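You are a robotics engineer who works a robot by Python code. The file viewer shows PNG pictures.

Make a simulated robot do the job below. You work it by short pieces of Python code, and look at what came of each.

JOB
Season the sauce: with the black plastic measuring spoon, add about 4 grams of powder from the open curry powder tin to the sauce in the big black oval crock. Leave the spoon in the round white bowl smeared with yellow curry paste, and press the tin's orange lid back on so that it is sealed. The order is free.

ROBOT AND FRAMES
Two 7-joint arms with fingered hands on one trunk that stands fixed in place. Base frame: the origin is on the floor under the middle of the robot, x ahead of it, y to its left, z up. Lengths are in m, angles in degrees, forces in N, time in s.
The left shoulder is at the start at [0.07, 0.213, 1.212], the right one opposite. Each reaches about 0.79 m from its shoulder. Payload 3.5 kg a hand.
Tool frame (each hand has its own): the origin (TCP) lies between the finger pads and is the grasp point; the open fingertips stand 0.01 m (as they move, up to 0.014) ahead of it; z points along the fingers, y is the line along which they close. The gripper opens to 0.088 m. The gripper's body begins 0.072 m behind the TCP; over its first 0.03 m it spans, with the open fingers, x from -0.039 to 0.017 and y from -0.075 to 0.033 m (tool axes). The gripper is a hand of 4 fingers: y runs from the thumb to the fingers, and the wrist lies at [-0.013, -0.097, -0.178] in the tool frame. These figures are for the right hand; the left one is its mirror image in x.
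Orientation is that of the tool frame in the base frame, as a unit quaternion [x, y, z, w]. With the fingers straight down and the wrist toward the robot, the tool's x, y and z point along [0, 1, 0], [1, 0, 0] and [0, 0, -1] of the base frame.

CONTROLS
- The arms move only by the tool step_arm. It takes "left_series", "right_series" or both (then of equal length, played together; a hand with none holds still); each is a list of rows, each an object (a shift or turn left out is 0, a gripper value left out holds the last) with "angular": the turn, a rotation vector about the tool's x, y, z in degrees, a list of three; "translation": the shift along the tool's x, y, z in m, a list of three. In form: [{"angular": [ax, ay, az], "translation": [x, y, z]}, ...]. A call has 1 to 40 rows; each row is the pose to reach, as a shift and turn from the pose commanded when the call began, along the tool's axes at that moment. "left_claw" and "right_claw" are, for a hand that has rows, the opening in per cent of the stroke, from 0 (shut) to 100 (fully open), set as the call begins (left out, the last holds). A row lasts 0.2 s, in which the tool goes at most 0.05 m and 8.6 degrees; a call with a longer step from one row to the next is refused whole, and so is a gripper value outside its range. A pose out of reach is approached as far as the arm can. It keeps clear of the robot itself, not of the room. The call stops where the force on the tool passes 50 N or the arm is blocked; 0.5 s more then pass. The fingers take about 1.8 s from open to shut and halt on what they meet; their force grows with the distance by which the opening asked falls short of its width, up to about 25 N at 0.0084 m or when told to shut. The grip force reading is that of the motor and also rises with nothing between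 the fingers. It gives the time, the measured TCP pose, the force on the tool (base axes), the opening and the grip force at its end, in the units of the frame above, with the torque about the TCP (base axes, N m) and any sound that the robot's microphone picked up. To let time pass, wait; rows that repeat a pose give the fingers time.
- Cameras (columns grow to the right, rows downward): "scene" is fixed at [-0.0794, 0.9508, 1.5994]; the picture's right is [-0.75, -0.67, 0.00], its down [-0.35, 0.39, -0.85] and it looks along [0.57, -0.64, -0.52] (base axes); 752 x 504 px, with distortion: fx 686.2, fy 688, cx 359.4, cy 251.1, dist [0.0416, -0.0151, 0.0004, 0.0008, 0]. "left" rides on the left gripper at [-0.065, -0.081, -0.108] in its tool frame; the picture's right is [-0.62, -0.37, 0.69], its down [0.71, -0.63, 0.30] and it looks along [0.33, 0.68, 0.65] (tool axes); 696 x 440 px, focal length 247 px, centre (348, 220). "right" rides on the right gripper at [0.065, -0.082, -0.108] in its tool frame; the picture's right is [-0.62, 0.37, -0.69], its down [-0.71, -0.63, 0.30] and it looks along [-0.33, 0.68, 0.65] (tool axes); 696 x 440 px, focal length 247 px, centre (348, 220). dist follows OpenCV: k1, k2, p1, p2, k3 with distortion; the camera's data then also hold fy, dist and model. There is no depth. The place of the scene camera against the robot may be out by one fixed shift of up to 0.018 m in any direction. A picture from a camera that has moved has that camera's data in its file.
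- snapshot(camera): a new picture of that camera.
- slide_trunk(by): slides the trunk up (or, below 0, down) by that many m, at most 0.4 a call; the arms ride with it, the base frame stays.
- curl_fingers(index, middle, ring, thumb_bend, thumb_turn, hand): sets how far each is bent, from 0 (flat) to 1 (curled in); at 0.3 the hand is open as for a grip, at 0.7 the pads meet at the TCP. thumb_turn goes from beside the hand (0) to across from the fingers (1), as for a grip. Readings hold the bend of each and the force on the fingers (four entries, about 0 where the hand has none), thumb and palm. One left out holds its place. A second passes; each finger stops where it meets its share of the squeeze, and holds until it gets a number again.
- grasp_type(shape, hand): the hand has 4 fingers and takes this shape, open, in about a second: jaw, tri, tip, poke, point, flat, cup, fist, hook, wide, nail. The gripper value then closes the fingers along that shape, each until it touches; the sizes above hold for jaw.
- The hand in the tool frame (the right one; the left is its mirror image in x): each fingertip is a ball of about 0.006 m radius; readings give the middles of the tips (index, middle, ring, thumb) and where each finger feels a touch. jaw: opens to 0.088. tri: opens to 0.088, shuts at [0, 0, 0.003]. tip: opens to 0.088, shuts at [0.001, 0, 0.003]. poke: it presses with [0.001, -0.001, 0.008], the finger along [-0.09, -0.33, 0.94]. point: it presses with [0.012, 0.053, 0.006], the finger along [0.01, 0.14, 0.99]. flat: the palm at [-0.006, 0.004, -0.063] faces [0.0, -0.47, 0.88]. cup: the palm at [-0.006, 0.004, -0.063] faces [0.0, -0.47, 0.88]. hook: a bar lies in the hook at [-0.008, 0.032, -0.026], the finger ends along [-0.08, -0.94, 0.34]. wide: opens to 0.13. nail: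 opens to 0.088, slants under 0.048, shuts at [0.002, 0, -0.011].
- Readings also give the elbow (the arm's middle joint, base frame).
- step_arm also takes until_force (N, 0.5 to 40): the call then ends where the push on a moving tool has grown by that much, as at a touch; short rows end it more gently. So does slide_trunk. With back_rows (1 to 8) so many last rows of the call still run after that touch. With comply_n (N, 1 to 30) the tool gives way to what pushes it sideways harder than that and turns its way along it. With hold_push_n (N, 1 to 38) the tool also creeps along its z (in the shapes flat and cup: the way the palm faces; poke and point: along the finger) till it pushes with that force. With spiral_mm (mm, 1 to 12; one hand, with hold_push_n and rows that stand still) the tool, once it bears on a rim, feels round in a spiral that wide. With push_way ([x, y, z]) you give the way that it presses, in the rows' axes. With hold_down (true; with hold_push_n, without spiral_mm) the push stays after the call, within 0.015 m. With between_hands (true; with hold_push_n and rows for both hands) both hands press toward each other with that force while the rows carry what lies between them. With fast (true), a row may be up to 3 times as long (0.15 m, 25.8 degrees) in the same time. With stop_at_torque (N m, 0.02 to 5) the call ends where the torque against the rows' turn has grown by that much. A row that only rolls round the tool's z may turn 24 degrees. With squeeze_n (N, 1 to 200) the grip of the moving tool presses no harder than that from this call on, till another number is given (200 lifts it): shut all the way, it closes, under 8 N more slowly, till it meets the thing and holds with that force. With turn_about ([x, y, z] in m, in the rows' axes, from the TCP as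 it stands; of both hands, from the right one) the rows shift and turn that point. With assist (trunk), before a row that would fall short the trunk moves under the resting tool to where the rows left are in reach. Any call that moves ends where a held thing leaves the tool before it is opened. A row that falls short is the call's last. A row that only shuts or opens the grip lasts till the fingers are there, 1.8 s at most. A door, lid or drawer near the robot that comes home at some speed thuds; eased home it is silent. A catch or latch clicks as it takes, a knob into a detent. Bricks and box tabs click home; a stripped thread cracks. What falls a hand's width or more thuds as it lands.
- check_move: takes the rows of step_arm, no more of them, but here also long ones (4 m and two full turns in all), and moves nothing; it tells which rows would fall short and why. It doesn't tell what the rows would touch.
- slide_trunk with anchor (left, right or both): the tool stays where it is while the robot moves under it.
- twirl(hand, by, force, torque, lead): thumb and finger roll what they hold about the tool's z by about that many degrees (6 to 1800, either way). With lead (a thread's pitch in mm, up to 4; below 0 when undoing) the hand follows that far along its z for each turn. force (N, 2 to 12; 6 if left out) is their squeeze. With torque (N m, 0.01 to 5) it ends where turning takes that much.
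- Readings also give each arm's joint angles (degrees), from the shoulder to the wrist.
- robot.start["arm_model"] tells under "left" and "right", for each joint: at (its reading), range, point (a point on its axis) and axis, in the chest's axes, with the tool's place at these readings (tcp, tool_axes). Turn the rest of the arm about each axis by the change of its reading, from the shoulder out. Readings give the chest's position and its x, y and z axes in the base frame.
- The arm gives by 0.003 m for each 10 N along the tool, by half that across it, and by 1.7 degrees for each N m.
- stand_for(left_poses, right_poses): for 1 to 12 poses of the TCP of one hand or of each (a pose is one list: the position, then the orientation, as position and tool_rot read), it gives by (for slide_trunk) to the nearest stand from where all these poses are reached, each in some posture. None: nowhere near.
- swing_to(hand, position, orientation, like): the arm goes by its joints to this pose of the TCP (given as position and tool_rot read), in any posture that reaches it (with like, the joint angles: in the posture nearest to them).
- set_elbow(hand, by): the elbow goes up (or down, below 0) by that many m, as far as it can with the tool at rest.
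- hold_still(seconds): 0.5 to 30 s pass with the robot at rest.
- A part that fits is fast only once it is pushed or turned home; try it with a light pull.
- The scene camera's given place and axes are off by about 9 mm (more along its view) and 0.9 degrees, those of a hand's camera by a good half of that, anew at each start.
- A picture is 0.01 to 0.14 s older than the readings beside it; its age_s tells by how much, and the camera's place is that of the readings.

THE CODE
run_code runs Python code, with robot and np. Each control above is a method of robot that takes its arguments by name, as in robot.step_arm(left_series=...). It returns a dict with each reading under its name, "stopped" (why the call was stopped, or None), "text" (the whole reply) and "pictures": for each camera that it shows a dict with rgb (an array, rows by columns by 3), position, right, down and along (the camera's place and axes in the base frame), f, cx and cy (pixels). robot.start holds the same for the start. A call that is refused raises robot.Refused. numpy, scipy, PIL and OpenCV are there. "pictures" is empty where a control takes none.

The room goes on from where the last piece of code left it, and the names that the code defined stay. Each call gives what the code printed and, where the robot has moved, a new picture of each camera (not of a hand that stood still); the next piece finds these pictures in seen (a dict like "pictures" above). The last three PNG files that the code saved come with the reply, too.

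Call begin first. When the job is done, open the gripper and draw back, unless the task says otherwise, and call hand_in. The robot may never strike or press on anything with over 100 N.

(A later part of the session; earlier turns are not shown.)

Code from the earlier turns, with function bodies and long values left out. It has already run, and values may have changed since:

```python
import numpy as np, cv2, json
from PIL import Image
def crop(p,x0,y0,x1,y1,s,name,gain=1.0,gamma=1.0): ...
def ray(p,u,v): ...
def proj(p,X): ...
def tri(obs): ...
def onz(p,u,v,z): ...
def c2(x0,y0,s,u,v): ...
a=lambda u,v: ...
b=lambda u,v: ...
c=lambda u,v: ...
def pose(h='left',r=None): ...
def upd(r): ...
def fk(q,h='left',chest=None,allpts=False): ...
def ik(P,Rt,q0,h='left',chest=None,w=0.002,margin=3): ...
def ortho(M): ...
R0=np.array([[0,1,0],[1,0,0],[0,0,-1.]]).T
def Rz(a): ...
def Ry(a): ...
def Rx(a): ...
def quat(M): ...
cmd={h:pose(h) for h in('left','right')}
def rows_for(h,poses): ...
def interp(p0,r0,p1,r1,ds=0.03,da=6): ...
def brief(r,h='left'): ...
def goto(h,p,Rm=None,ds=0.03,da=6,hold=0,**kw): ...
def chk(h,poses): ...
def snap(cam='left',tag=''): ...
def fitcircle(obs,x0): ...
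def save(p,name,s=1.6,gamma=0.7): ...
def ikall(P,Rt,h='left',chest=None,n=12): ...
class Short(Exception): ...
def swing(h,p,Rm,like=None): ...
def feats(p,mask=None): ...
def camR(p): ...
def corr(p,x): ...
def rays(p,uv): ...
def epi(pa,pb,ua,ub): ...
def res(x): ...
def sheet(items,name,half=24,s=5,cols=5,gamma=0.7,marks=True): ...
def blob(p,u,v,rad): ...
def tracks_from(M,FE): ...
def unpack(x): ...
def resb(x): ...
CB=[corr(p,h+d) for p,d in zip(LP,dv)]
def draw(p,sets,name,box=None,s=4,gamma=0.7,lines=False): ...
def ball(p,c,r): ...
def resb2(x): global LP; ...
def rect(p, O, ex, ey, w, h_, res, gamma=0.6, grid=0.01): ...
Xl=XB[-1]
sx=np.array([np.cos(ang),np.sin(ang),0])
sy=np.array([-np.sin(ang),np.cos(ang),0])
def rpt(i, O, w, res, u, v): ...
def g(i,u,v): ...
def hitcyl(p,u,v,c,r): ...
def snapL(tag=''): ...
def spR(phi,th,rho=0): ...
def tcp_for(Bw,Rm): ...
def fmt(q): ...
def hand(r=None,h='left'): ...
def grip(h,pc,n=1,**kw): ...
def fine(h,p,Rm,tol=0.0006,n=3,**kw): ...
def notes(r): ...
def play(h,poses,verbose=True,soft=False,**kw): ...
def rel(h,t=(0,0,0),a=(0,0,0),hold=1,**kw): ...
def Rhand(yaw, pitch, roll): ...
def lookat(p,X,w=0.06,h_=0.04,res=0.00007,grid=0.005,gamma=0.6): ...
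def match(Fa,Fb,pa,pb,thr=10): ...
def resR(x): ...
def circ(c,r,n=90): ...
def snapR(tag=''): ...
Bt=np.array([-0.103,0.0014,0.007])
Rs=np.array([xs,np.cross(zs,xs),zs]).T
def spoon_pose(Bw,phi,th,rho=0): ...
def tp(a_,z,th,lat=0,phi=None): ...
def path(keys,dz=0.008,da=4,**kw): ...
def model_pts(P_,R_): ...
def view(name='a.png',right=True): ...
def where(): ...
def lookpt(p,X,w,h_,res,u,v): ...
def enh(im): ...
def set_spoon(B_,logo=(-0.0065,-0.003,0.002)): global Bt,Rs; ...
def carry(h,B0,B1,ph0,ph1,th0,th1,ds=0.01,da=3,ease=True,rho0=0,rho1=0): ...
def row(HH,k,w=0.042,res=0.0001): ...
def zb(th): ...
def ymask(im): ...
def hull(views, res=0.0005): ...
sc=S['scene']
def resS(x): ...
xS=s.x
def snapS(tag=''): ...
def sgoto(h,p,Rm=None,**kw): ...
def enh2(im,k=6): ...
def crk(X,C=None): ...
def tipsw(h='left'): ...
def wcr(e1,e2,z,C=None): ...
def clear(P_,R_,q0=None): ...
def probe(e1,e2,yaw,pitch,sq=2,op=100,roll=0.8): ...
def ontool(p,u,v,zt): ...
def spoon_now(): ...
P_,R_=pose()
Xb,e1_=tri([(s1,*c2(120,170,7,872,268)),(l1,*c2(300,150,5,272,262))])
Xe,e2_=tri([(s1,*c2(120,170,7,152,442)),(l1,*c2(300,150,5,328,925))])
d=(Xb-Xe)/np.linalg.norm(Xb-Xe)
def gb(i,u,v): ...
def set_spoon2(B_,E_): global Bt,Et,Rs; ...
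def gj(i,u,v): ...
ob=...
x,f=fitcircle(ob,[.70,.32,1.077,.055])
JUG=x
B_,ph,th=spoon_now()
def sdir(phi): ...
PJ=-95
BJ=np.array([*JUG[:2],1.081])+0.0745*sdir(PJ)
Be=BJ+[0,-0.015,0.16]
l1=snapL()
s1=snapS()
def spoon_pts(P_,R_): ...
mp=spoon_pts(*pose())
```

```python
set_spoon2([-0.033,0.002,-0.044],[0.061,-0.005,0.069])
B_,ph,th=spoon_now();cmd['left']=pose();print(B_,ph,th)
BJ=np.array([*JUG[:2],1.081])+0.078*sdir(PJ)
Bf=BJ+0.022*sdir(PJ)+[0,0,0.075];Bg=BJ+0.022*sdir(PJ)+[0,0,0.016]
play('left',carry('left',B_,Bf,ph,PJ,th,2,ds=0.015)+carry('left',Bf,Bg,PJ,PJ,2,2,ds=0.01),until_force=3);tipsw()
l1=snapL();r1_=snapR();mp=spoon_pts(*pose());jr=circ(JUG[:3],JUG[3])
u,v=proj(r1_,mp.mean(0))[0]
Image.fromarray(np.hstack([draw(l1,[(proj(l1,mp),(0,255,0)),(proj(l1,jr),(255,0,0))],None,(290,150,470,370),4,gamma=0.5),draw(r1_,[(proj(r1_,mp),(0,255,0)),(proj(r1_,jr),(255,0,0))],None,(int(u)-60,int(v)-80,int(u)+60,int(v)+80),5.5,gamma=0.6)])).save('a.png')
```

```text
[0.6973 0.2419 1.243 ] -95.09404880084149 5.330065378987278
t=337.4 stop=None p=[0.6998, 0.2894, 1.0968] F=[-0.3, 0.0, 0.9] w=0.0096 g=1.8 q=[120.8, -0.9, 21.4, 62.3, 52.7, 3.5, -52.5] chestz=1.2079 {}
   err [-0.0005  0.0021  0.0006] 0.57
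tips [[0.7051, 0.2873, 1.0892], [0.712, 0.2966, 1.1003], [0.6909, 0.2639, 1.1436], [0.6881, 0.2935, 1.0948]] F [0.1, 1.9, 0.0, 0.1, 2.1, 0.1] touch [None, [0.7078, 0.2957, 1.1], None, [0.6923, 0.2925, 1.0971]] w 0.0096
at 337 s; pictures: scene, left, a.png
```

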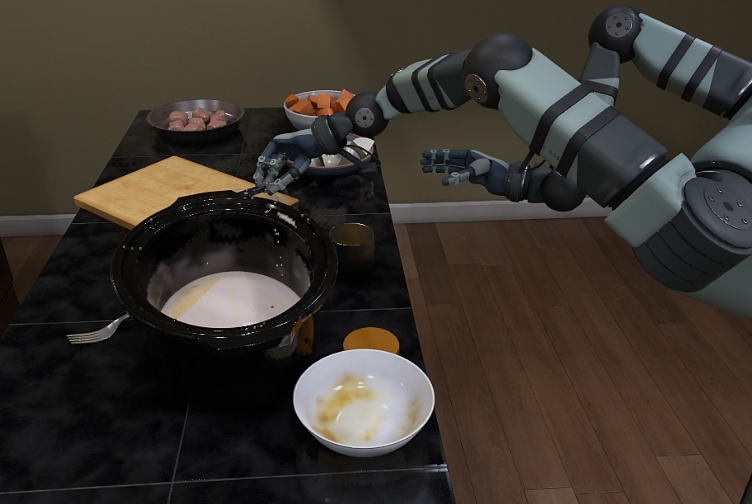

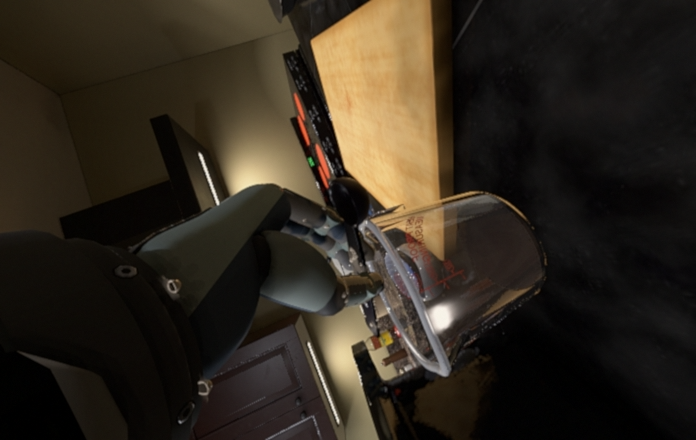

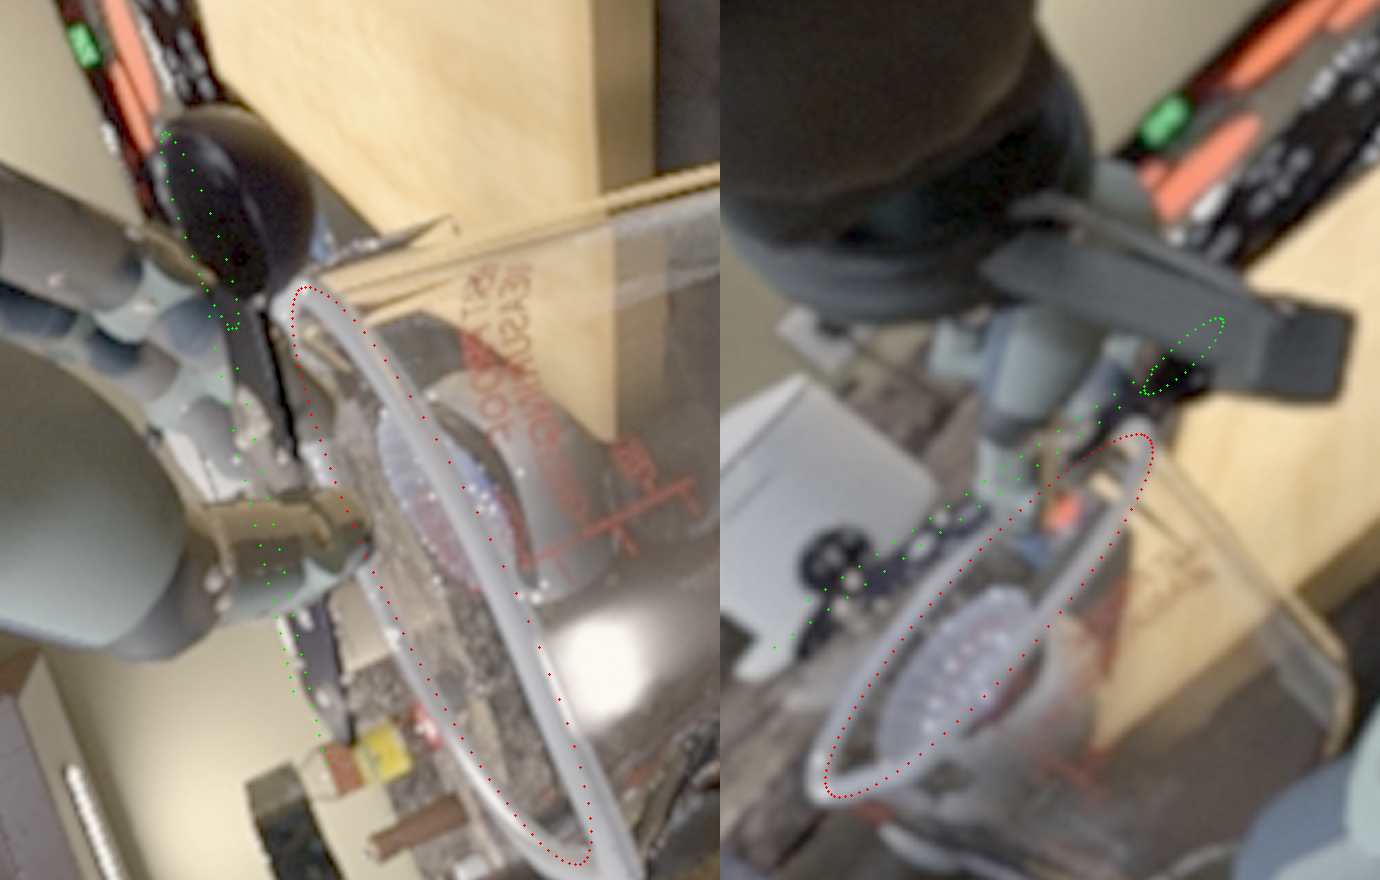

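```python
Bh=BJ+[0,0,0.008]
play('left',carry('left',Bg,BJ+[0,0,0.014],PJ,PJ,2,2,ds=0.006)+carry('left',BJ+[0,0,0.014],Bh,PJ,PJ,2,2,ds=0.003)+[spoon_pose(Bh,PJ,2)],until_force=3);tipsw()
upd(robot.hold_still(seconds=0.5))
def jview():
    l1=snapL();r1_=snapR();mp=spoon_pts(*pose());jr=circ(JUG[:3],JUG[3])
    u,v=proj(r1_,mp.mean(0))[0]
    Image.fromarray(np.hstack([draw(l1,[(proj(l1,mp),(0,255,0)),(proj(l1,jr),(255,0,0))],None,(290,150,470,370),4,gamma=0.5),draw(r1_,[(proj(r1_,mp),(0,255,0)),(proj(r1_,jr),(255,0,0))],None,(int(u)-60,int(v)-80,int(u)+60,int(v)+80),5.5,gamma=0.6)])).save('a.png')
jview();print(spoon_now())
```

```text
t=339.4 stop=None p=[0.7023, 0.3096, 1.0883] F=[-0.1, -0.1, -0.6] w=0.0096 g=2.2 q=[120.0, 1.4, 19.8, 62.5, 50.1, 4.6, -53.4] chestz=1.2079 {}
   err [0.0001 0.0004 0.0001] 0.57
tips [[0.7076, 0.3075, 1.0807], [0.7145, 0.3168, 1.0918], [0.6934, 0.2841, 1.1351], [0.6906, 0.3137, 1.0863]] F [0.1, 1.9, 0.0, 0.0, 2.1, 0.0] touch [None, [0.7103, 0.316, 1.0915], None, [0.6948, 0.3125, 1.0876]] w 0.0096
(array([0.697 , 0.2548, 1.089 ]), np.float64(-94.91848964646078), np.float64(2.5215493242529443))
at 340 s; pictures: scene, left, a.png
```

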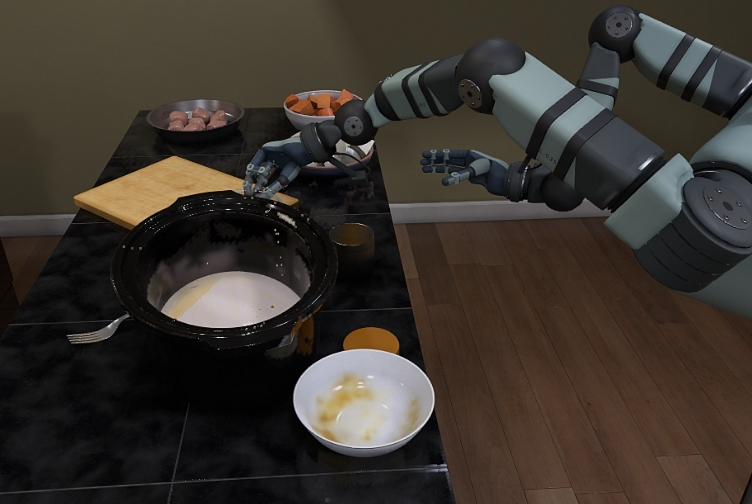

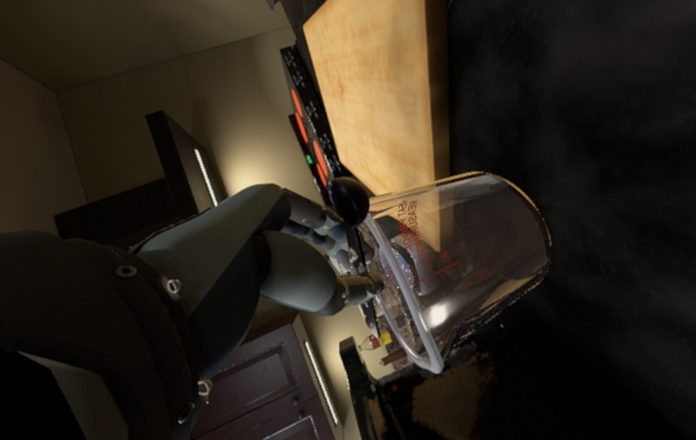

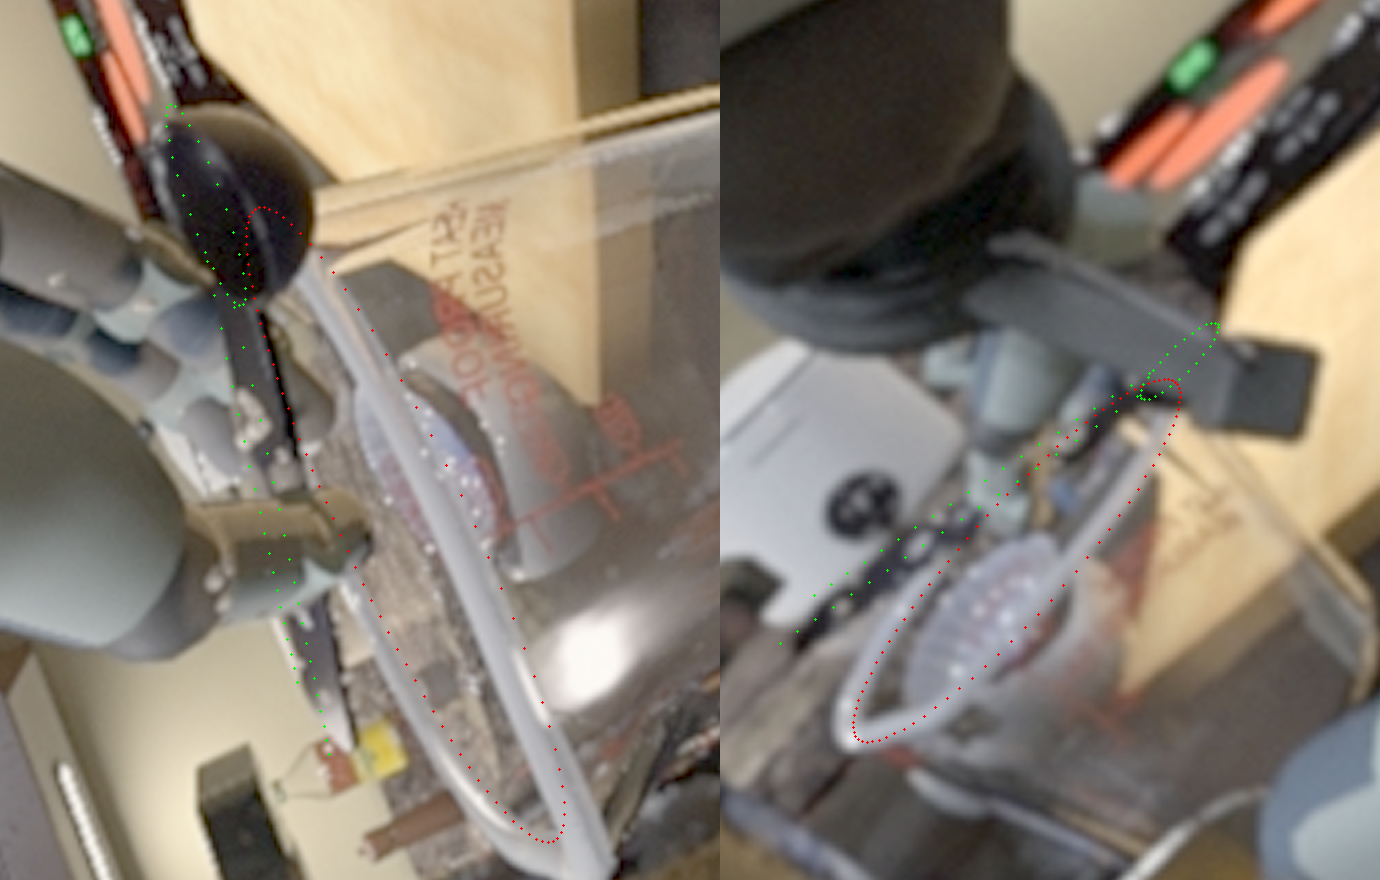

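```python
p0,r0=cmd['left']
goto('left',p0+[0,0,-0.008],r0,ds=0.0015,hold=2,until_force=3);tipsw();hand()
jview()
```

```text
t=341.7 stop=None p=[0.7055, 0.3112, 1.0805] F=[0.0, -0.2, -0.5] w=0.0096 g=2.2 q=[119.1, 1.3, 19.6, 61.9, 49.8, 4.9, -53.1] chestz=1.2079 {}
   err [0.0033 0.002  0.0003] 0.57
tips [[0.7108, 0.3091, 1.0729], [0.7177, 0.3184, 1.084], [0.6966, 0.2857, 1.1273], [0.6938, 0.3153, 1.0785]] F [0.2, 1.9, 0.1, 0.0, 2.1, 0.0] touch [None, [0.7133, 0.3171, 1.0842], None, [0.6984, 0.3142, 1.0806]] w 0.0096
{'width': 0.0096, 'grasp_force': 2.2, 'shape': 'tri', 'bend': [0.7, 0.65, 0.98, 0.64, 1.0], 'finger forces': [0.2, 1.9, 0.1, 0.0, 2.1, 0.0], 'fingertips': [[-0.0069, 0.0055, 0.0035], [0.0081, 0.0111, 0.0049], [0.0213, -0.0053, -0.0494], [-0.0001, -0.0121, 0.0032]], 'touch': [None, [0.0071, 0.0069, 0.0033], None, [0.0013, -0.0074, 0.0016]]}
at 342 s; pictures: scene, left, a.png
```

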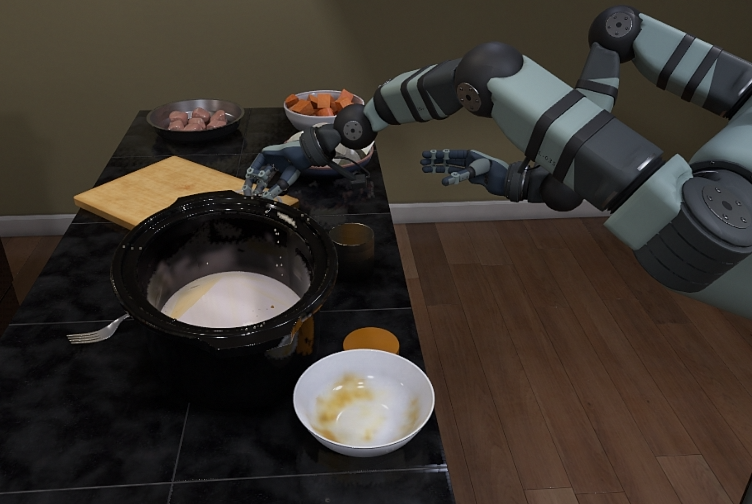

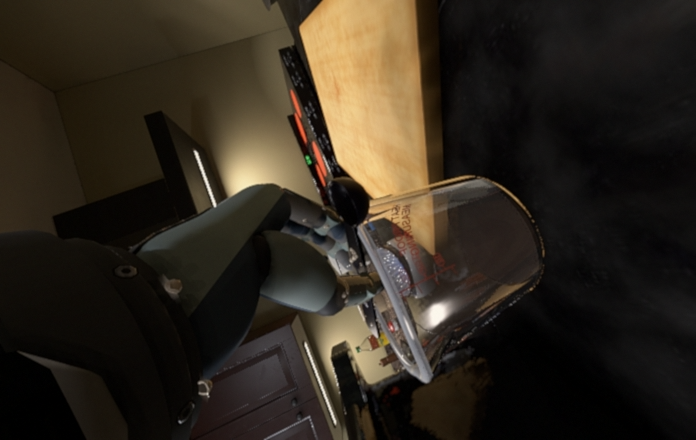

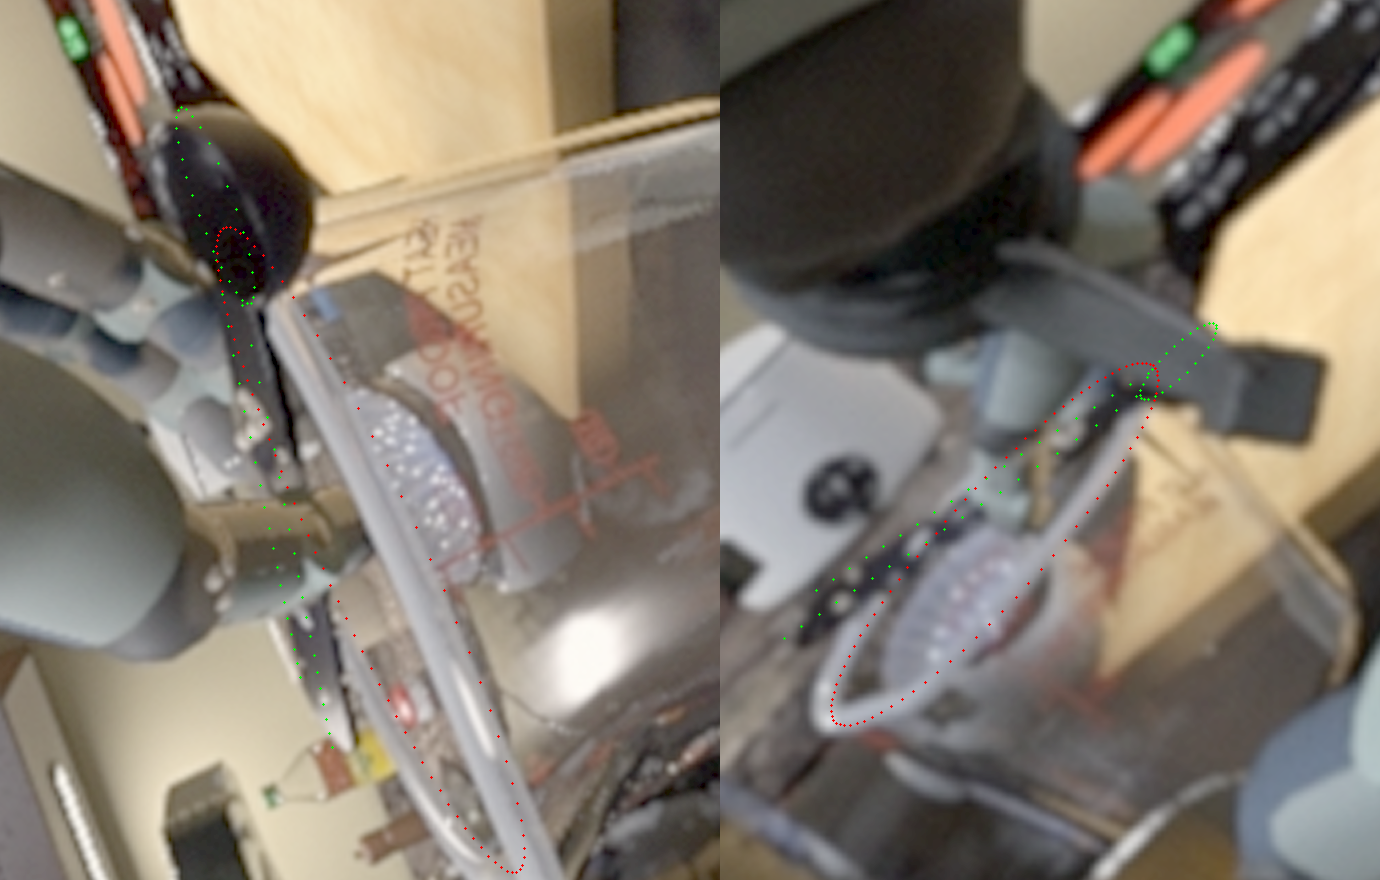

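```python
p0,r0=cmd['left']
goto('left',p0+[0,0,-0.003],r0,ds=0.001,hold=1);tipsw()
grip('left',45,n=3);tipsw();l2=snapL()
p0,r0=cmd['left']
goto('left',p0+[0,-0.005,0.04],r0,ds=0.006,hold=1,until_force=3);l3=snapL()
Image.fromarray(np.hstack([draw(k,[],None,(290,130,510,400),3,gamma=0.5) for k in (l2,l3)])).save('a.png')
```

```text
t=342.8 stop=None p=[0.7051, 0.3107, 1.0783] F=[-0.6, 0.0, 0.8] w=0.0096 g=1.7 q=[118.8, 1.3, 19.6, 62.0, 49.8, 5.2, -52.9] chestz=1.2079 {}
   err [0.0029 0.0015 0.0011] 0.57
tips [[0.7104, 0.3086, 1.0707], [0.7173, 0.3179, 1.0818], [0.6962, 0.2852, 1.1251], [0.6921, 0.3136, 1.0769]] F [0.0, 2.3, 0.0, 0.0, 2.1, 0.0] touch [None, [0.7129, 0.3169, 1.0815], None, [0.6976, 0.3138, 1.078]] w 0.0096
{'width': 0.0412, 'grasp_force': 0.1, 'shape': 'tri', 'bend': [0.51, 0.52, 0.95, 0.52, 1.0], 'finger forces': [3.3, 0.1, 0.0, 0.1, 0.0, 0.1], 'fingertips': [[-0.0071, 0.0266, 0.0024], [0.0075, 0.0261, 0.0029], [0.0209, -0.0065, -0.0455], [0.0002, -0.0274, 0.0031]], 'touch': [[-0.0145, 0.0369, -0.0163], None, None, None]}
None []
tips [[0.7293, 0.3053, 1.0722], [0.73, 0.3147, 1.0834], [0.6934, 0.2893, 1.1235], [0.6764, 0.3175, 1.0772]] F [3.3, 0.1, 0.0, 0.1, 0.0, 0.1] touch [[0.7369, 0.2848, 1.0779], None, None, None] w 0.0412
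t=347.1 stop=None p=[0.7031, 0.3054, 1.1166] F=[-0.7, -0.1, 0.3] w=0.0404 g=0.0 q=[122.9, 0.7, 19.9, 61.5, 50.8, 0.9, -55.0] chestz=1.2082 {}
   err [ 0.0009  0.0012 -0.0006] 0.16
at 347 s; pictures: scene, left, a.png
```

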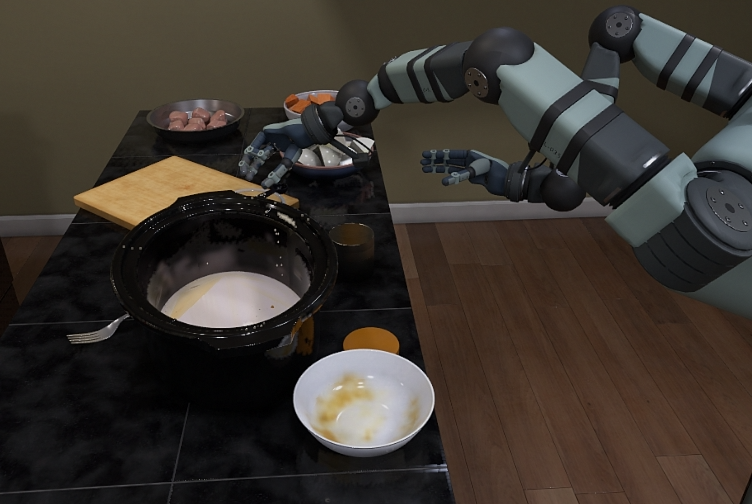

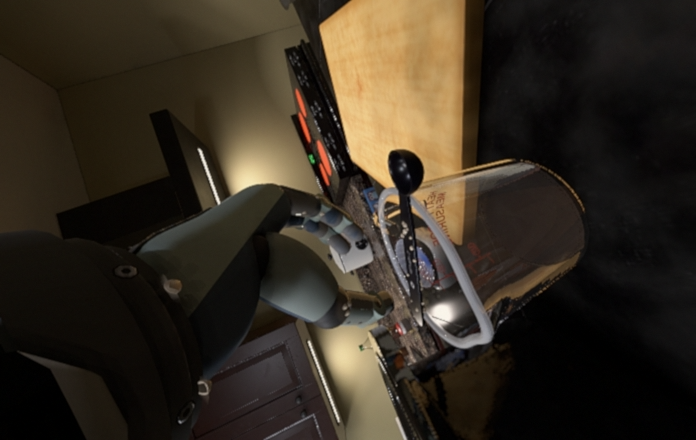

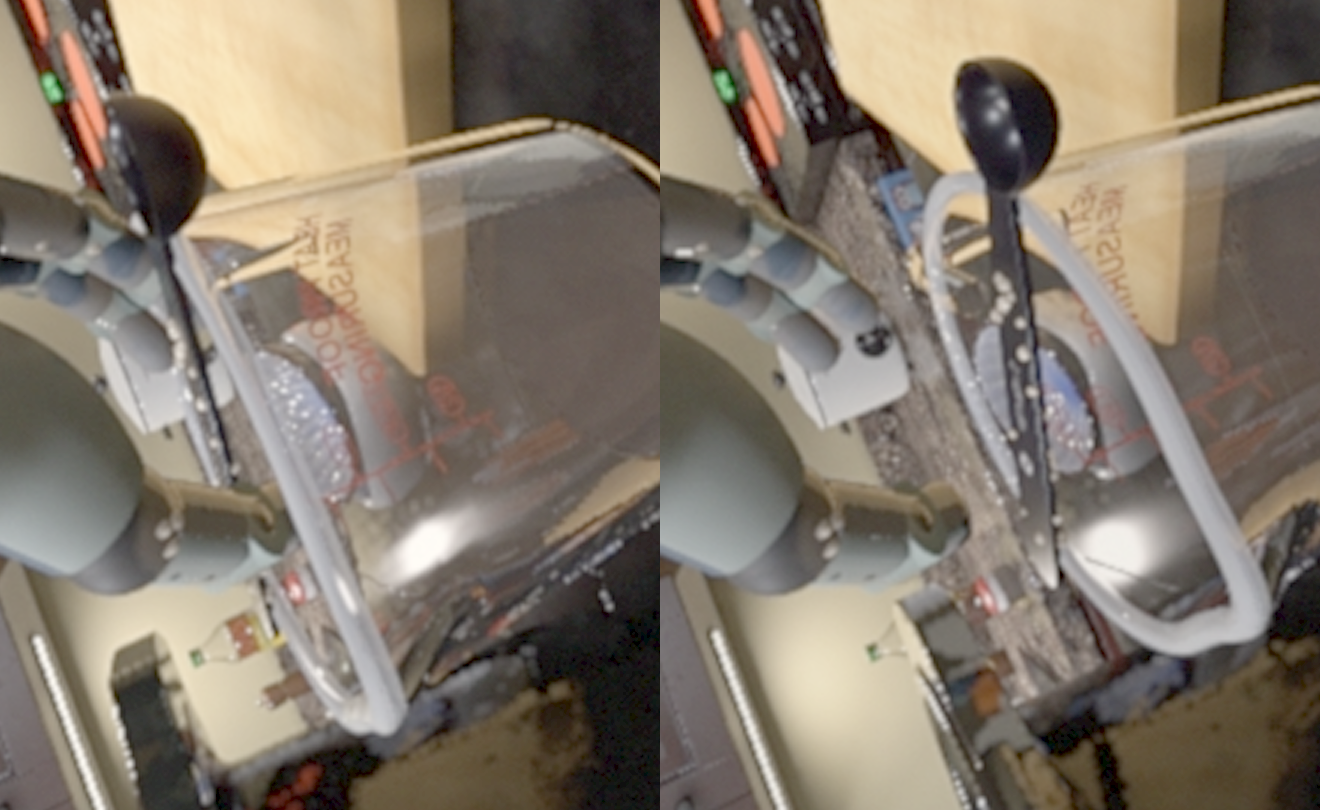

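```python
p0,r0=cmd['left']
goto('left',p0+[-0.02,0,0.11],r0,ds=0.03)
r=upd(robot.grasp_type(shape='fist',hand='left'));hand()
CRK=dict(c=np.array([0.542,0.501]),psi=-31.4);CRK0=dict(c=np.array([0.489,0.643]),psi=-45.)
for yaw in (100,85,70):
    Rm=Rz(yaw)@R0@Rx(-38)
    for C_ in (CRK,CRK0):
        P=wcr(-0.115,0.049,1.085,C_)-Rm@np.array([0.008,0.02,-0.015])
        sols=ikall(P,Rm,n=5);print(yaw,P,[fmt(q) for q in sols[:3]],robot.stand_for(left_poses=[P.tolist()+quat(Rm)])['text'])
```

```text
t=348.5 stop=None p=[0.6806, 0.3043, 1.2284] F=[0.0, 0.8, -1.1] w=0.0404 g=0.0 q=[135.3, 1.3, 21.8, 61.7, 55.0, -8.0, -62.8] chestz=1.2088 {}
   err [-0.0016  0.0001  0.0012] 0.16
{'width': 0.0, 'grasp_force': 0.0, 'shape': 'fist', 'bend': [0.97, 0.98, 0.97, 0.87, 0.66], 'finger forces': [0.0, 0.0, 0.0, 0.1, 0.0, 0.1], 'fingertips': [[-0.0047, -0.0048, -0.0449], [0.0085, -0.0061, -0.0462], [0.021, -0.0077, -0.049], [-0.0167, 0.0169, -0.0158]]}
100 [0.4784 0.5977 1.0609] [[114, 20, 2, 68, 81, 2, 43], [103, -10, -53, 83, 25, -29, 79], [113, 6, -22, 76, 60, -16, 56]] by: 0.0
100 [0.4513 0.7539 1.0609] [[104, 36, -1, 39, 64, 4, 22], [104, 38, 5, 37, 66, 9, 17], [83, 64, 101, 46, 54, 78, -39]] by: 0.0
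85 [0.4768 0.5955 1.0609] [[125, 30, 7, 87, 79, 24, 44], [55, -10, -133, 93, -53, 5, 122], [37, 70, 144, 97, 5, 105, -86]] by: 0.0
85 [0.4497 0.7518 1.0609] [[126, 52, 7, 65, 56, 34, 8], [122, 36, -19, 69, 46, 17, 30], [-63, 110, -133, 65, 56, 58, -21]] by: 0.0
70 [0.4747 0.5939 1.0609] [[135, 38, 3, 101, 70, 41, 36], [90, -20, -79, 107, -4, 17, 89], [121, 0, -35, 106, 34, 22, 63]] by: 0.0
70 [0.4476 0.7501 1.0609] [[149, 62, -9, 80, 33, 43, -15], [122, 28, -42, 82, 19, 26, 38], [120, 91, 53, 82, 23, 57, -63]] by: 0.0
at 350 s; pictures: scene, left
```

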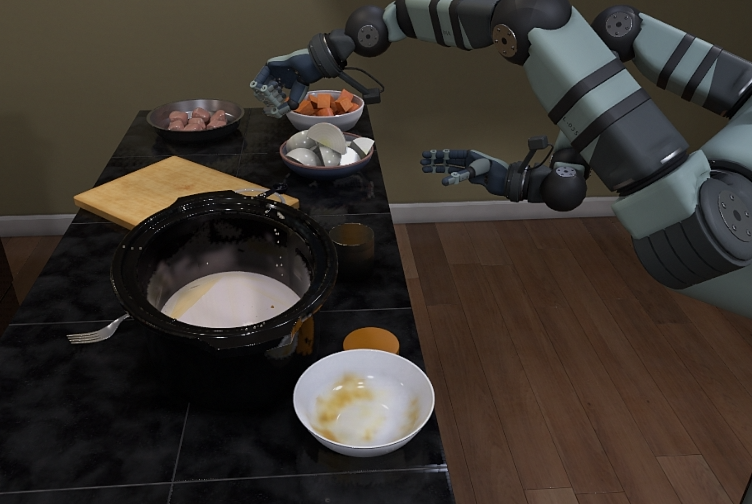

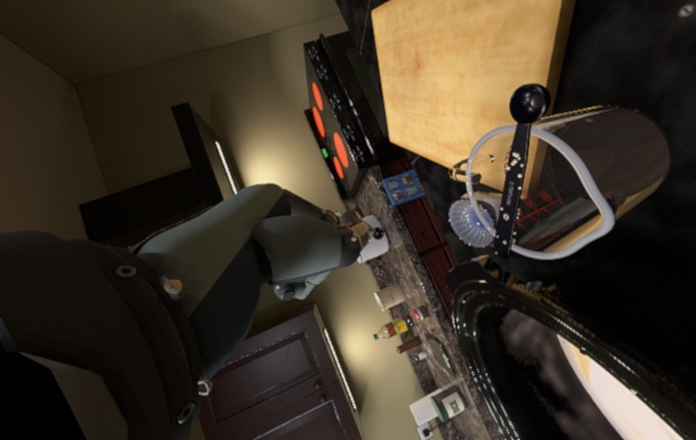

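```python
RK=Rz(95)@R0@Rx(-22)
c0=wcr(-0.118,0.050,1.05,CRK);c1=wcr(-0.118,0.050,1.05,CRK0);dv_=(c1-c0)/np.linalg.norm(c1-c0);print(c0,c1,dv_)
off=-0.022*sdir(95)-0.008*RK[:,0]
Pk=c0+off-0.025*dv_
q,ep,ea=ik(np.array([*Pk[:2],1.22]),RK,[125,15,-25,70,50,-20,55]);print(fmt(q),ep)
goto('left',[0.58,0.42,1.26],Rz(35)@R0@Ry(10),ds=0.04,da=8)
chk('left',[(np.array([*Pk[:2],1.22]),RK),(Pk,RK),(c1+off,RK)])
goto('left',[*Pk[:2],1.22],RK,ds=0.04,da=8);clear(Pk,RK)
```

```text
[0.4673 0.6052 1.05  ] [0.4409 0.7618 1.05  ] [-0.1663  0.9861  0.    ]
[141, 2, -27, 79, 50, -32, 35] 2.308737275857139e-06
t=352.3 stop=None p=[0.5789, 0.4185, 1.2602] F=[0.0, 0.1, -1.0] w=0.0806 g=0.1 q=[144.5, 20.6, 25.5, 54.8, 72.4, -26.3, -40.3] chestz=1.2086 {}
   err [-0.0011 -0.0015  0.0002] 0.53
every row is in reach
left fingertips at the last pose, as now bent (base frame): [[0.458, 0.72, 1.093], [0.445, 0.717, 1.092], [0.432, 0.712, 1.096], [0.466, 0.75, 1.07]]
t=354.4 stop=None p=[0.4803, 0.5606, 1.2189] F=[0.6, -0.6, 0.3] w=0.0806 g=0.0 q=[143.9, 12.8, -8.3, 75.2, 71.6, -20.0, 24.0] chestz=1.2107 {}
   err [-0.0011  0.0013 -0.0011] 0.62
q [127, 19, -3, 83, 66, -7, 45] 0.0 cam [ 0.0466 -0.0426] 1.126 wrist [ 0.0004 -0.1156] 1.179 j6 [ 0.0006 -0.1153] 1.179 j5 [ 0.034 -0.171] 1.21 elb [0.3126 0.3095 1.3534]
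at 354 s; pictures: scene, left
```

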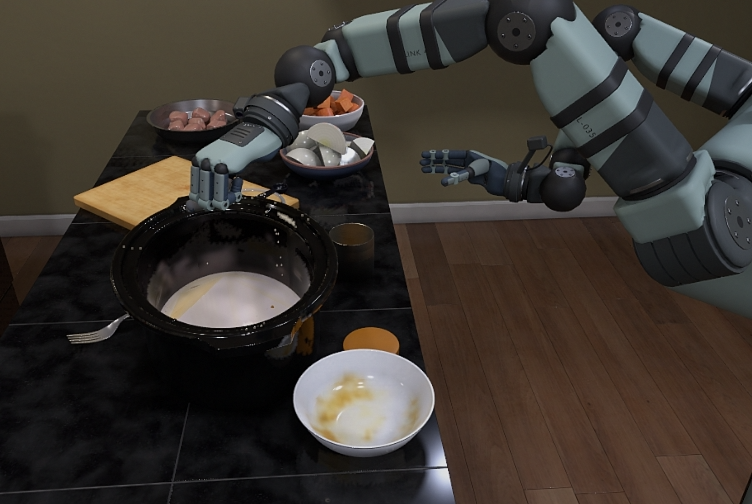

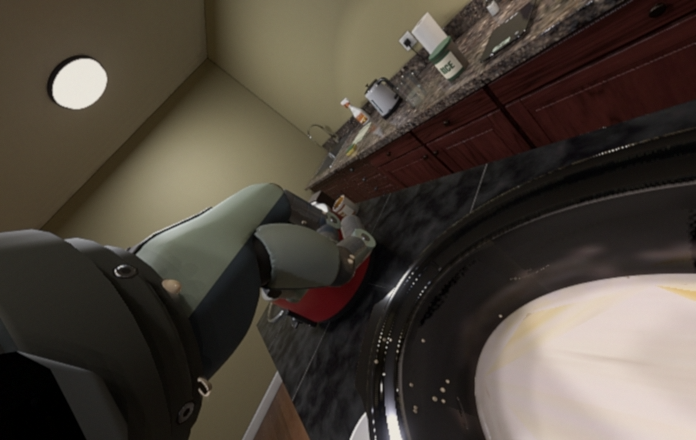

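```python
RK=Rz(95)@R0@Rx(-11)
c0[2]=c1[2]=1.06;off=-0.028*sdir(95)-0.008*RK[:,0]
Pk=c0+off-0.018*dv_;clear(Pk,RK)
chk('left',[(np.array([*Pk[:2],1.20]),RK),(Pk,RK),(c1+off,RK)])
goto('left',[*Pk[:2],1.17],RK,ds=0.03,da=8)
goto('left',Pk,RK,ds=0.01,until_force=4)
r=goto('left',Pk+0.04*dv_,RK,ds=0.004,until_force=5,soft=True);tipsw();print(r['left_moment'])
```

```text
q [133, 24, -2, 80, 63, -13, 37] 0.0 cam [ 0.0356 -0.0286] 1.159 wrist [-0.0169 -0.0931] 1.216 j6 [-0.0167 -0.0928] 1.216 j5 [ 0.0116 -0.148 ] 1.253 elb [0.2885 0.3345 1.3718]
every row is in reach
left fingertips at the last pose, as now bent (base frame): [[0.457, 0.722, 1.106], [0.445, 0.719, 1.106], [0.432, 0.715, 1.11], [0.466, 0.748, 1.078]]
t=355.4 stop=None p=[0.4808, 0.5605, 1.1705] F=[-0.5, 0.0, -0.2] w=0.0806 g=0.0 q=[143.5, 19.2, -5.9, 75.1, 67.7, -23.5, 23.9] chestz=1.21 {}
   err [0.0001 0.0003 0.0005] 0.3
t=360.3 stop=None p=[0.4814, 0.5609, 1.0595] F=[0.1, -0.5, 0.3] w=0.0806 g=0.2 q=[133.8, 24.3, -2.1, 81.5, 62.8, -12.8, 37.1] chestz=1.2096 {}
   err [ 0.0007  0.0007 -0.0005] 0.3
  NOTE ["stopped in row 9 (left hand): the force on the tool changed by as much as was asked; the commanded pose now lies on the row's line, as far along as the tool got"]
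  !! off 0.0125 0.51 stopped in row 9 (left hand): the force on the tool changed by as much as was asked; the commanded pose now lies on the row's line, as far along as the tool got
t=362.7 stop=stopped in row 9 (left hand): the force on the tool changed by as much as was asked; the commanded pose now lies on the row's line, as far along as the tool got p=[0.478, 0.5878, 1.0612] F=[2.0, -2.9, 0.1] w=0.0806 g=0.0 q=[133.1, 26.5, -4.6, 78.2, 60.6, -12.5, 33.9] chestz=1.2099 {}
tips [[0.4846, 0.5749, 1.108], [0.4713, 0.5718, 1.107], [0.4583, 0.5681, 1.1114], [0.4927, 0.6009, 1.0794]] F [0.0, 0.0, 4.7, 0.1, 0.0, 0.0] touch [None, None, [0.4502, 0.5979, 1.0937], None] w 0.0806
[0.11, 0.17, 0.07]
at 363 s; pictures: scene, left
```

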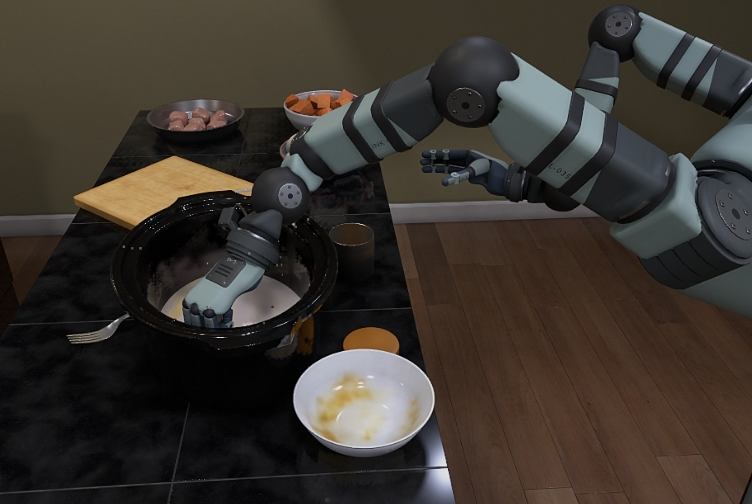

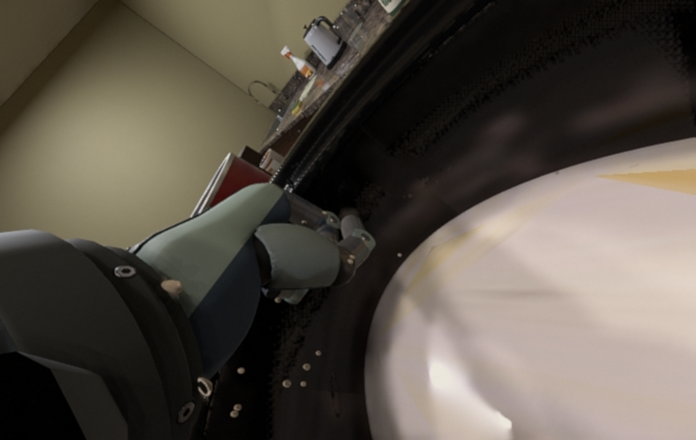

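```python
S0=corr(sc,xS)
def ell(C,a_,b_,z,n=120):
    t=np.linspace(0,2*np.pi,n);return np.array([wcr(a_*np.cos(x),b_*np.sin(x),z,C) for x in t])
def crockview(C=None,name='a.png'):
    s_=snapS();im=rect(s_,[0.52,0.58,1.13],[1,0,0],[0,1,0],0.5,0.5,0.00055,grid=0.05,gamma=0.5)
    n=im.shape[0]
    for C_,col in ((CRK0,(0,255,255)),(C or CRK,(255,255,0))):
        for X in np.vstack([ell(C_,0.174,0.138,1.13)]+[wcr(e1*0.187,e2*0.037,1.13,C_)+[0,0,0] for e1 in(-1,1) for e2 in(-1,1)]):
            cv2.circle(im,(int(n/2+(X[0]-0.52)/0.00055),int(n/2-(X[1]-0.58)/0.00055)),2,col,-1)
    Image.fromarray(im).save(name)
p0,r0=cmd['left']
r=goto('left',p0+0.05*dv_,RK,ds=0.004,until_force=32,soft=True);tipsw();print(r['left_moment'])
crockview()
```

```text
!! off 0.0081 0.64 None
t=365.8 stop=None p=[0.4725, 0.6298, 1.0632] F=[7.3, -15.3, 2.3] w=0.0806 g=0.1 q=[131.7, 30.1, -8.4, 71.4, 56.6, -13.4, 28.2] chestz=1.2091 {}
tips [[0.4791, 0.6168, 1.11], [0.4658, 0.6138, 1.109], [0.4526, 0.6102, 1.1124], [0.4872, 0.6429, 1.0814]] F [0.0, 3.9, 12.8, 0.0, 0.1, 0.0] touch [None, [0.4618, 0.6491, 1.0927], [0.4443, 0.6422, 1.0961], None] w 0.0806
[0.51, 0.3, 0.26]
at 366 s; pictures: scene, right, left, a.png
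```

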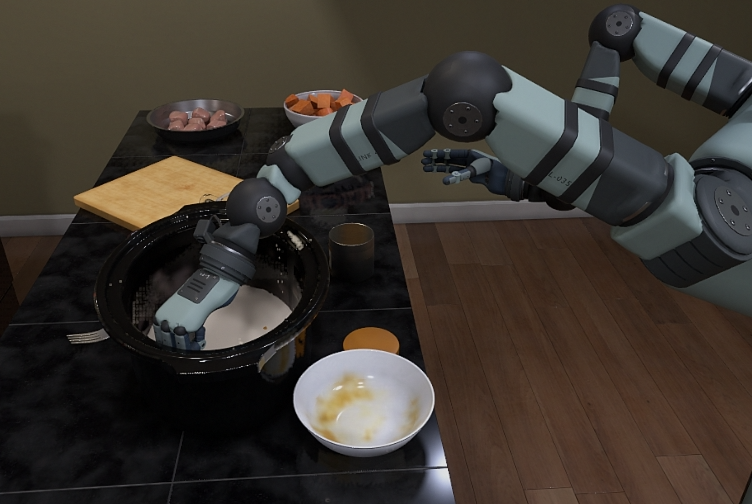

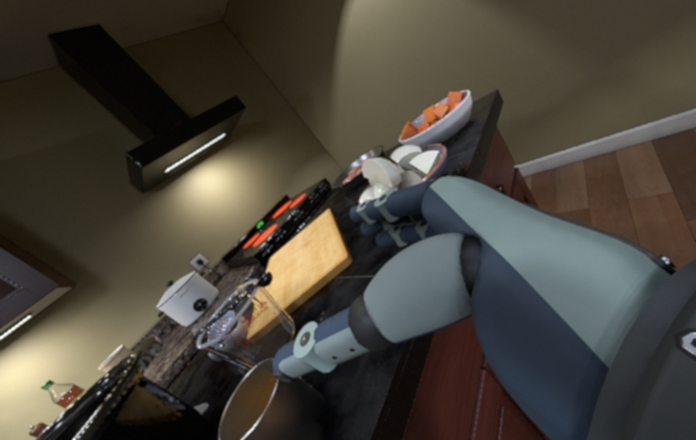

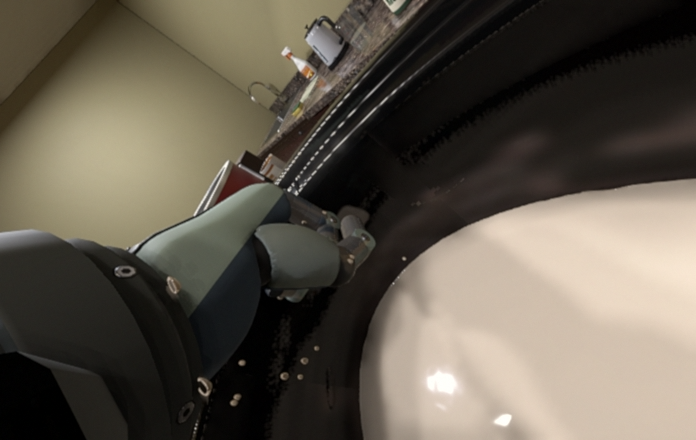

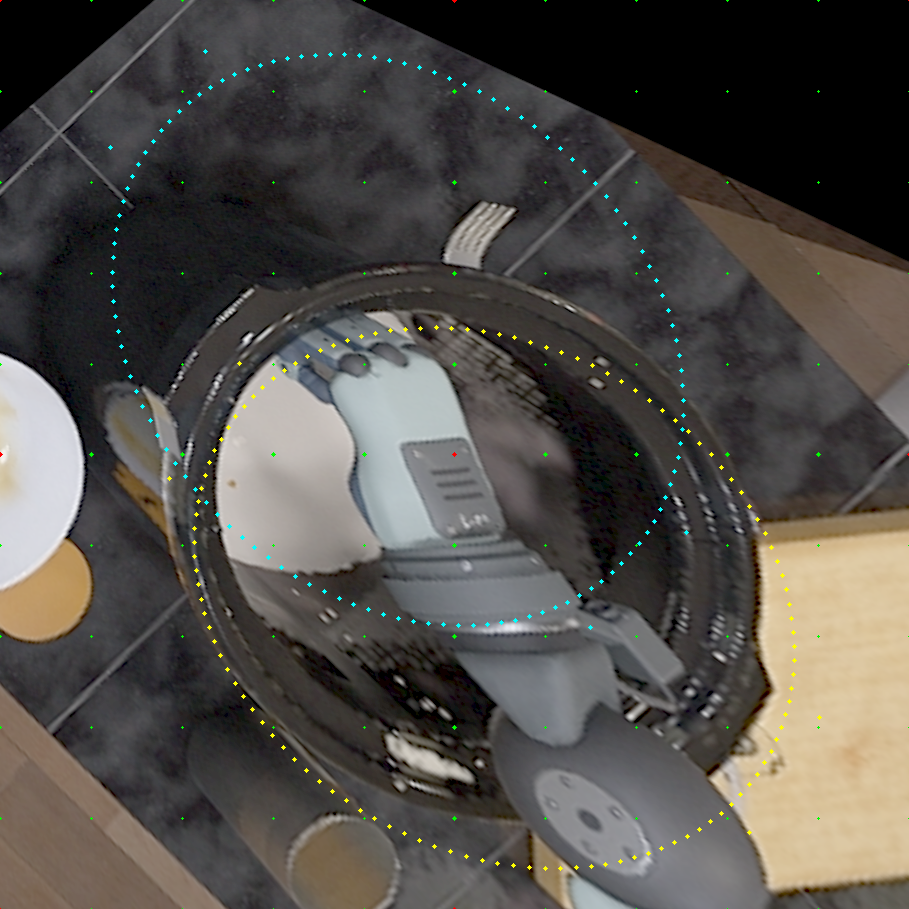

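```python
p0,r0=cmd['left']
r=goto('left',p0+0.07*dv_+[0.003,0,0],RK,ds=0.004,until_force=20,soft=True);tipsw();print(r['left_moment'])
crockview()
```

```text
t=370.3 stop=None p=[0.4646, 0.6985, 1.063] F=[4.9, -17.5, 5.6] w=0.0806 g=0.0 q=[125.2, 35.7, -12.9, 55.2, 49.5, -19.8, 19.7] chestz=1.2099 {}
   err [ 0.0007 -0.0003 -0.0002] 0.36
tips [[0.4708, 0.6852, 1.1107], [0.458, 0.6832, 1.1091], [0.4451, 0.6787, 1.1134], [0.4793, 0.7119, 1.0809]] F [0.0, 12.7, 0.1, 0.0, 6.0, 0.0] touch [None, [0.4526, 0.7184, 1.0913], None, [0.4837, 0.7177, 1.078]] w 0.0806
[0.48, 0.15, -0.09]
at 370 s; pictures: scene, left, a.png
```

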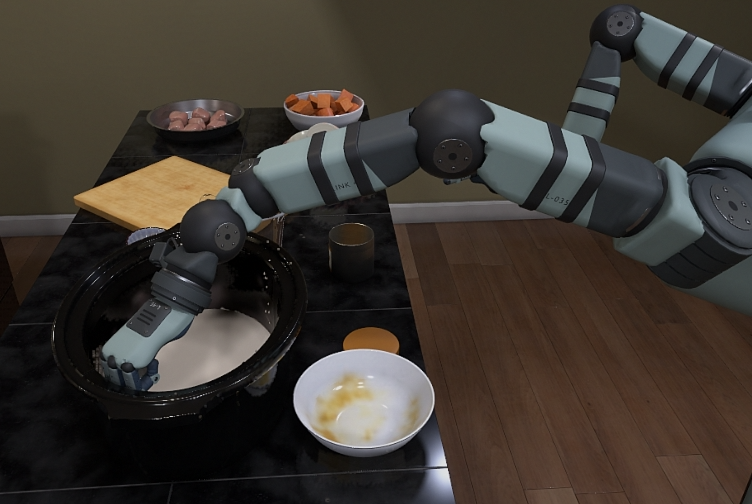

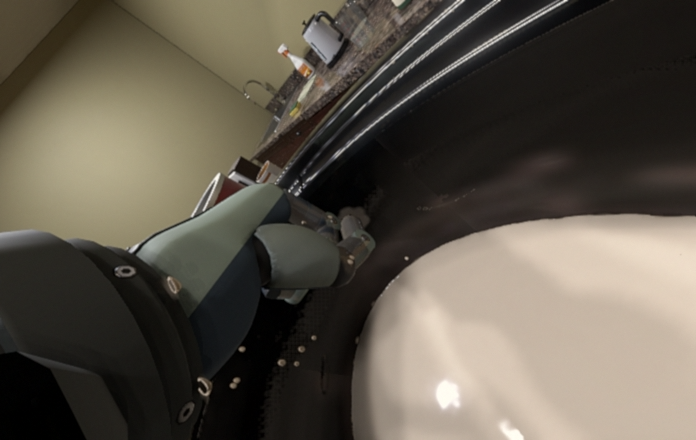

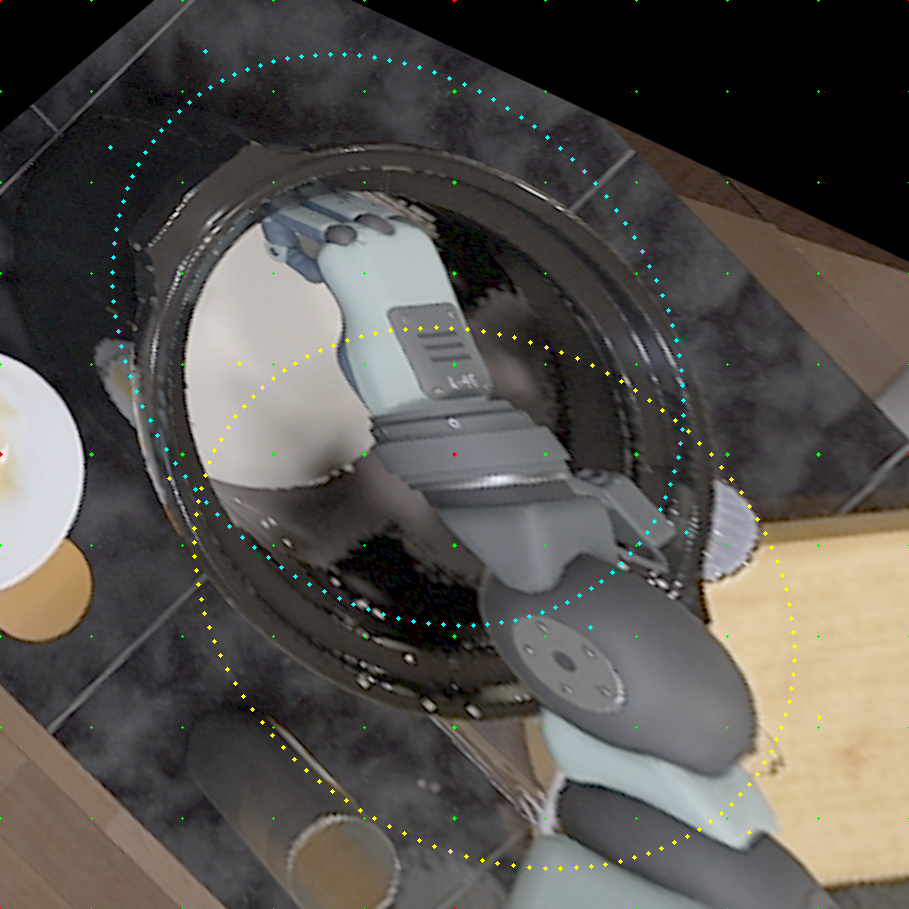

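```python
p0,r0=cmd['left']
r=goto('left',p0+[-0.017,0.048,0],RK,ds=0.004,until_force=20,soft=True);tipsw()
p0,r0=pose();cmd['left']=pose()
goto('left',p0-0.025*sdir(108),RK,ds=0.008)
p0,r0=cmd['left']
goto('left',p0-0.05*sdir(90)+[0,0,0.14],RK,ds=0.025)
goto('left',[0.52,0.45,1.27],Rz(45)@R0,ds=0.04,da=8)
r=upd(robot.grasp_type(shape='tri',hand='left'))
crockview()
```

```text
t=373.7 stop=None p=[0.4473, 0.7471, 1.062] F=[6.3, -18.0, 4.5] w=0.0806 g=0.0 q=[119.8, 40.3, -15.8, 43.4, 43.9, -25.3, 15.7] chestz=1.2094 {}
   err [ 0.0004  0.0003 -0.0012] 0.72
tips [[0.4533, 0.7348, 1.1098], [0.4418, 0.7317, 1.1076], [0.4279, 0.7277, 1.1126], [0.4621, 0.7607, 1.0811]] F [0.0, 10.0, 0.0, 0.0, 8.6, 0.1] touch [None, [0.4355, 0.7667, 1.0914], None, [0.4669, 0.7664, 1.0769]] w 0.0806
  !! off 0.0104 0.69 None
t=375.7 stop=None p=[0.4492, 0.7313, 1.0587] F=[1.1, 0.3, 0.6] w=0.0806 g=0.1 q=[123.4, 38.4, -14.5, 50.5, 47.2, -21.4, 17.8] chestz=1.2102 {}
Traceback (most recent call last):
  File "code90", line 5, in <module>
    goto('left',p0-0.025*sdir(108),RK,ds=0.008)
    ~~~~^^^^^^^^^^^^^^^^^^^^^^^^^^^^^^^^^^^^^^^
  File "code4", line 59, in goto
    return play(h,ps,**kw)
  File "code27", line 15, in play
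    if not soft: raise Short()
                 ^^^^^^^^^^^^^
Short
at 376 s; pictures: scene, right, left
```

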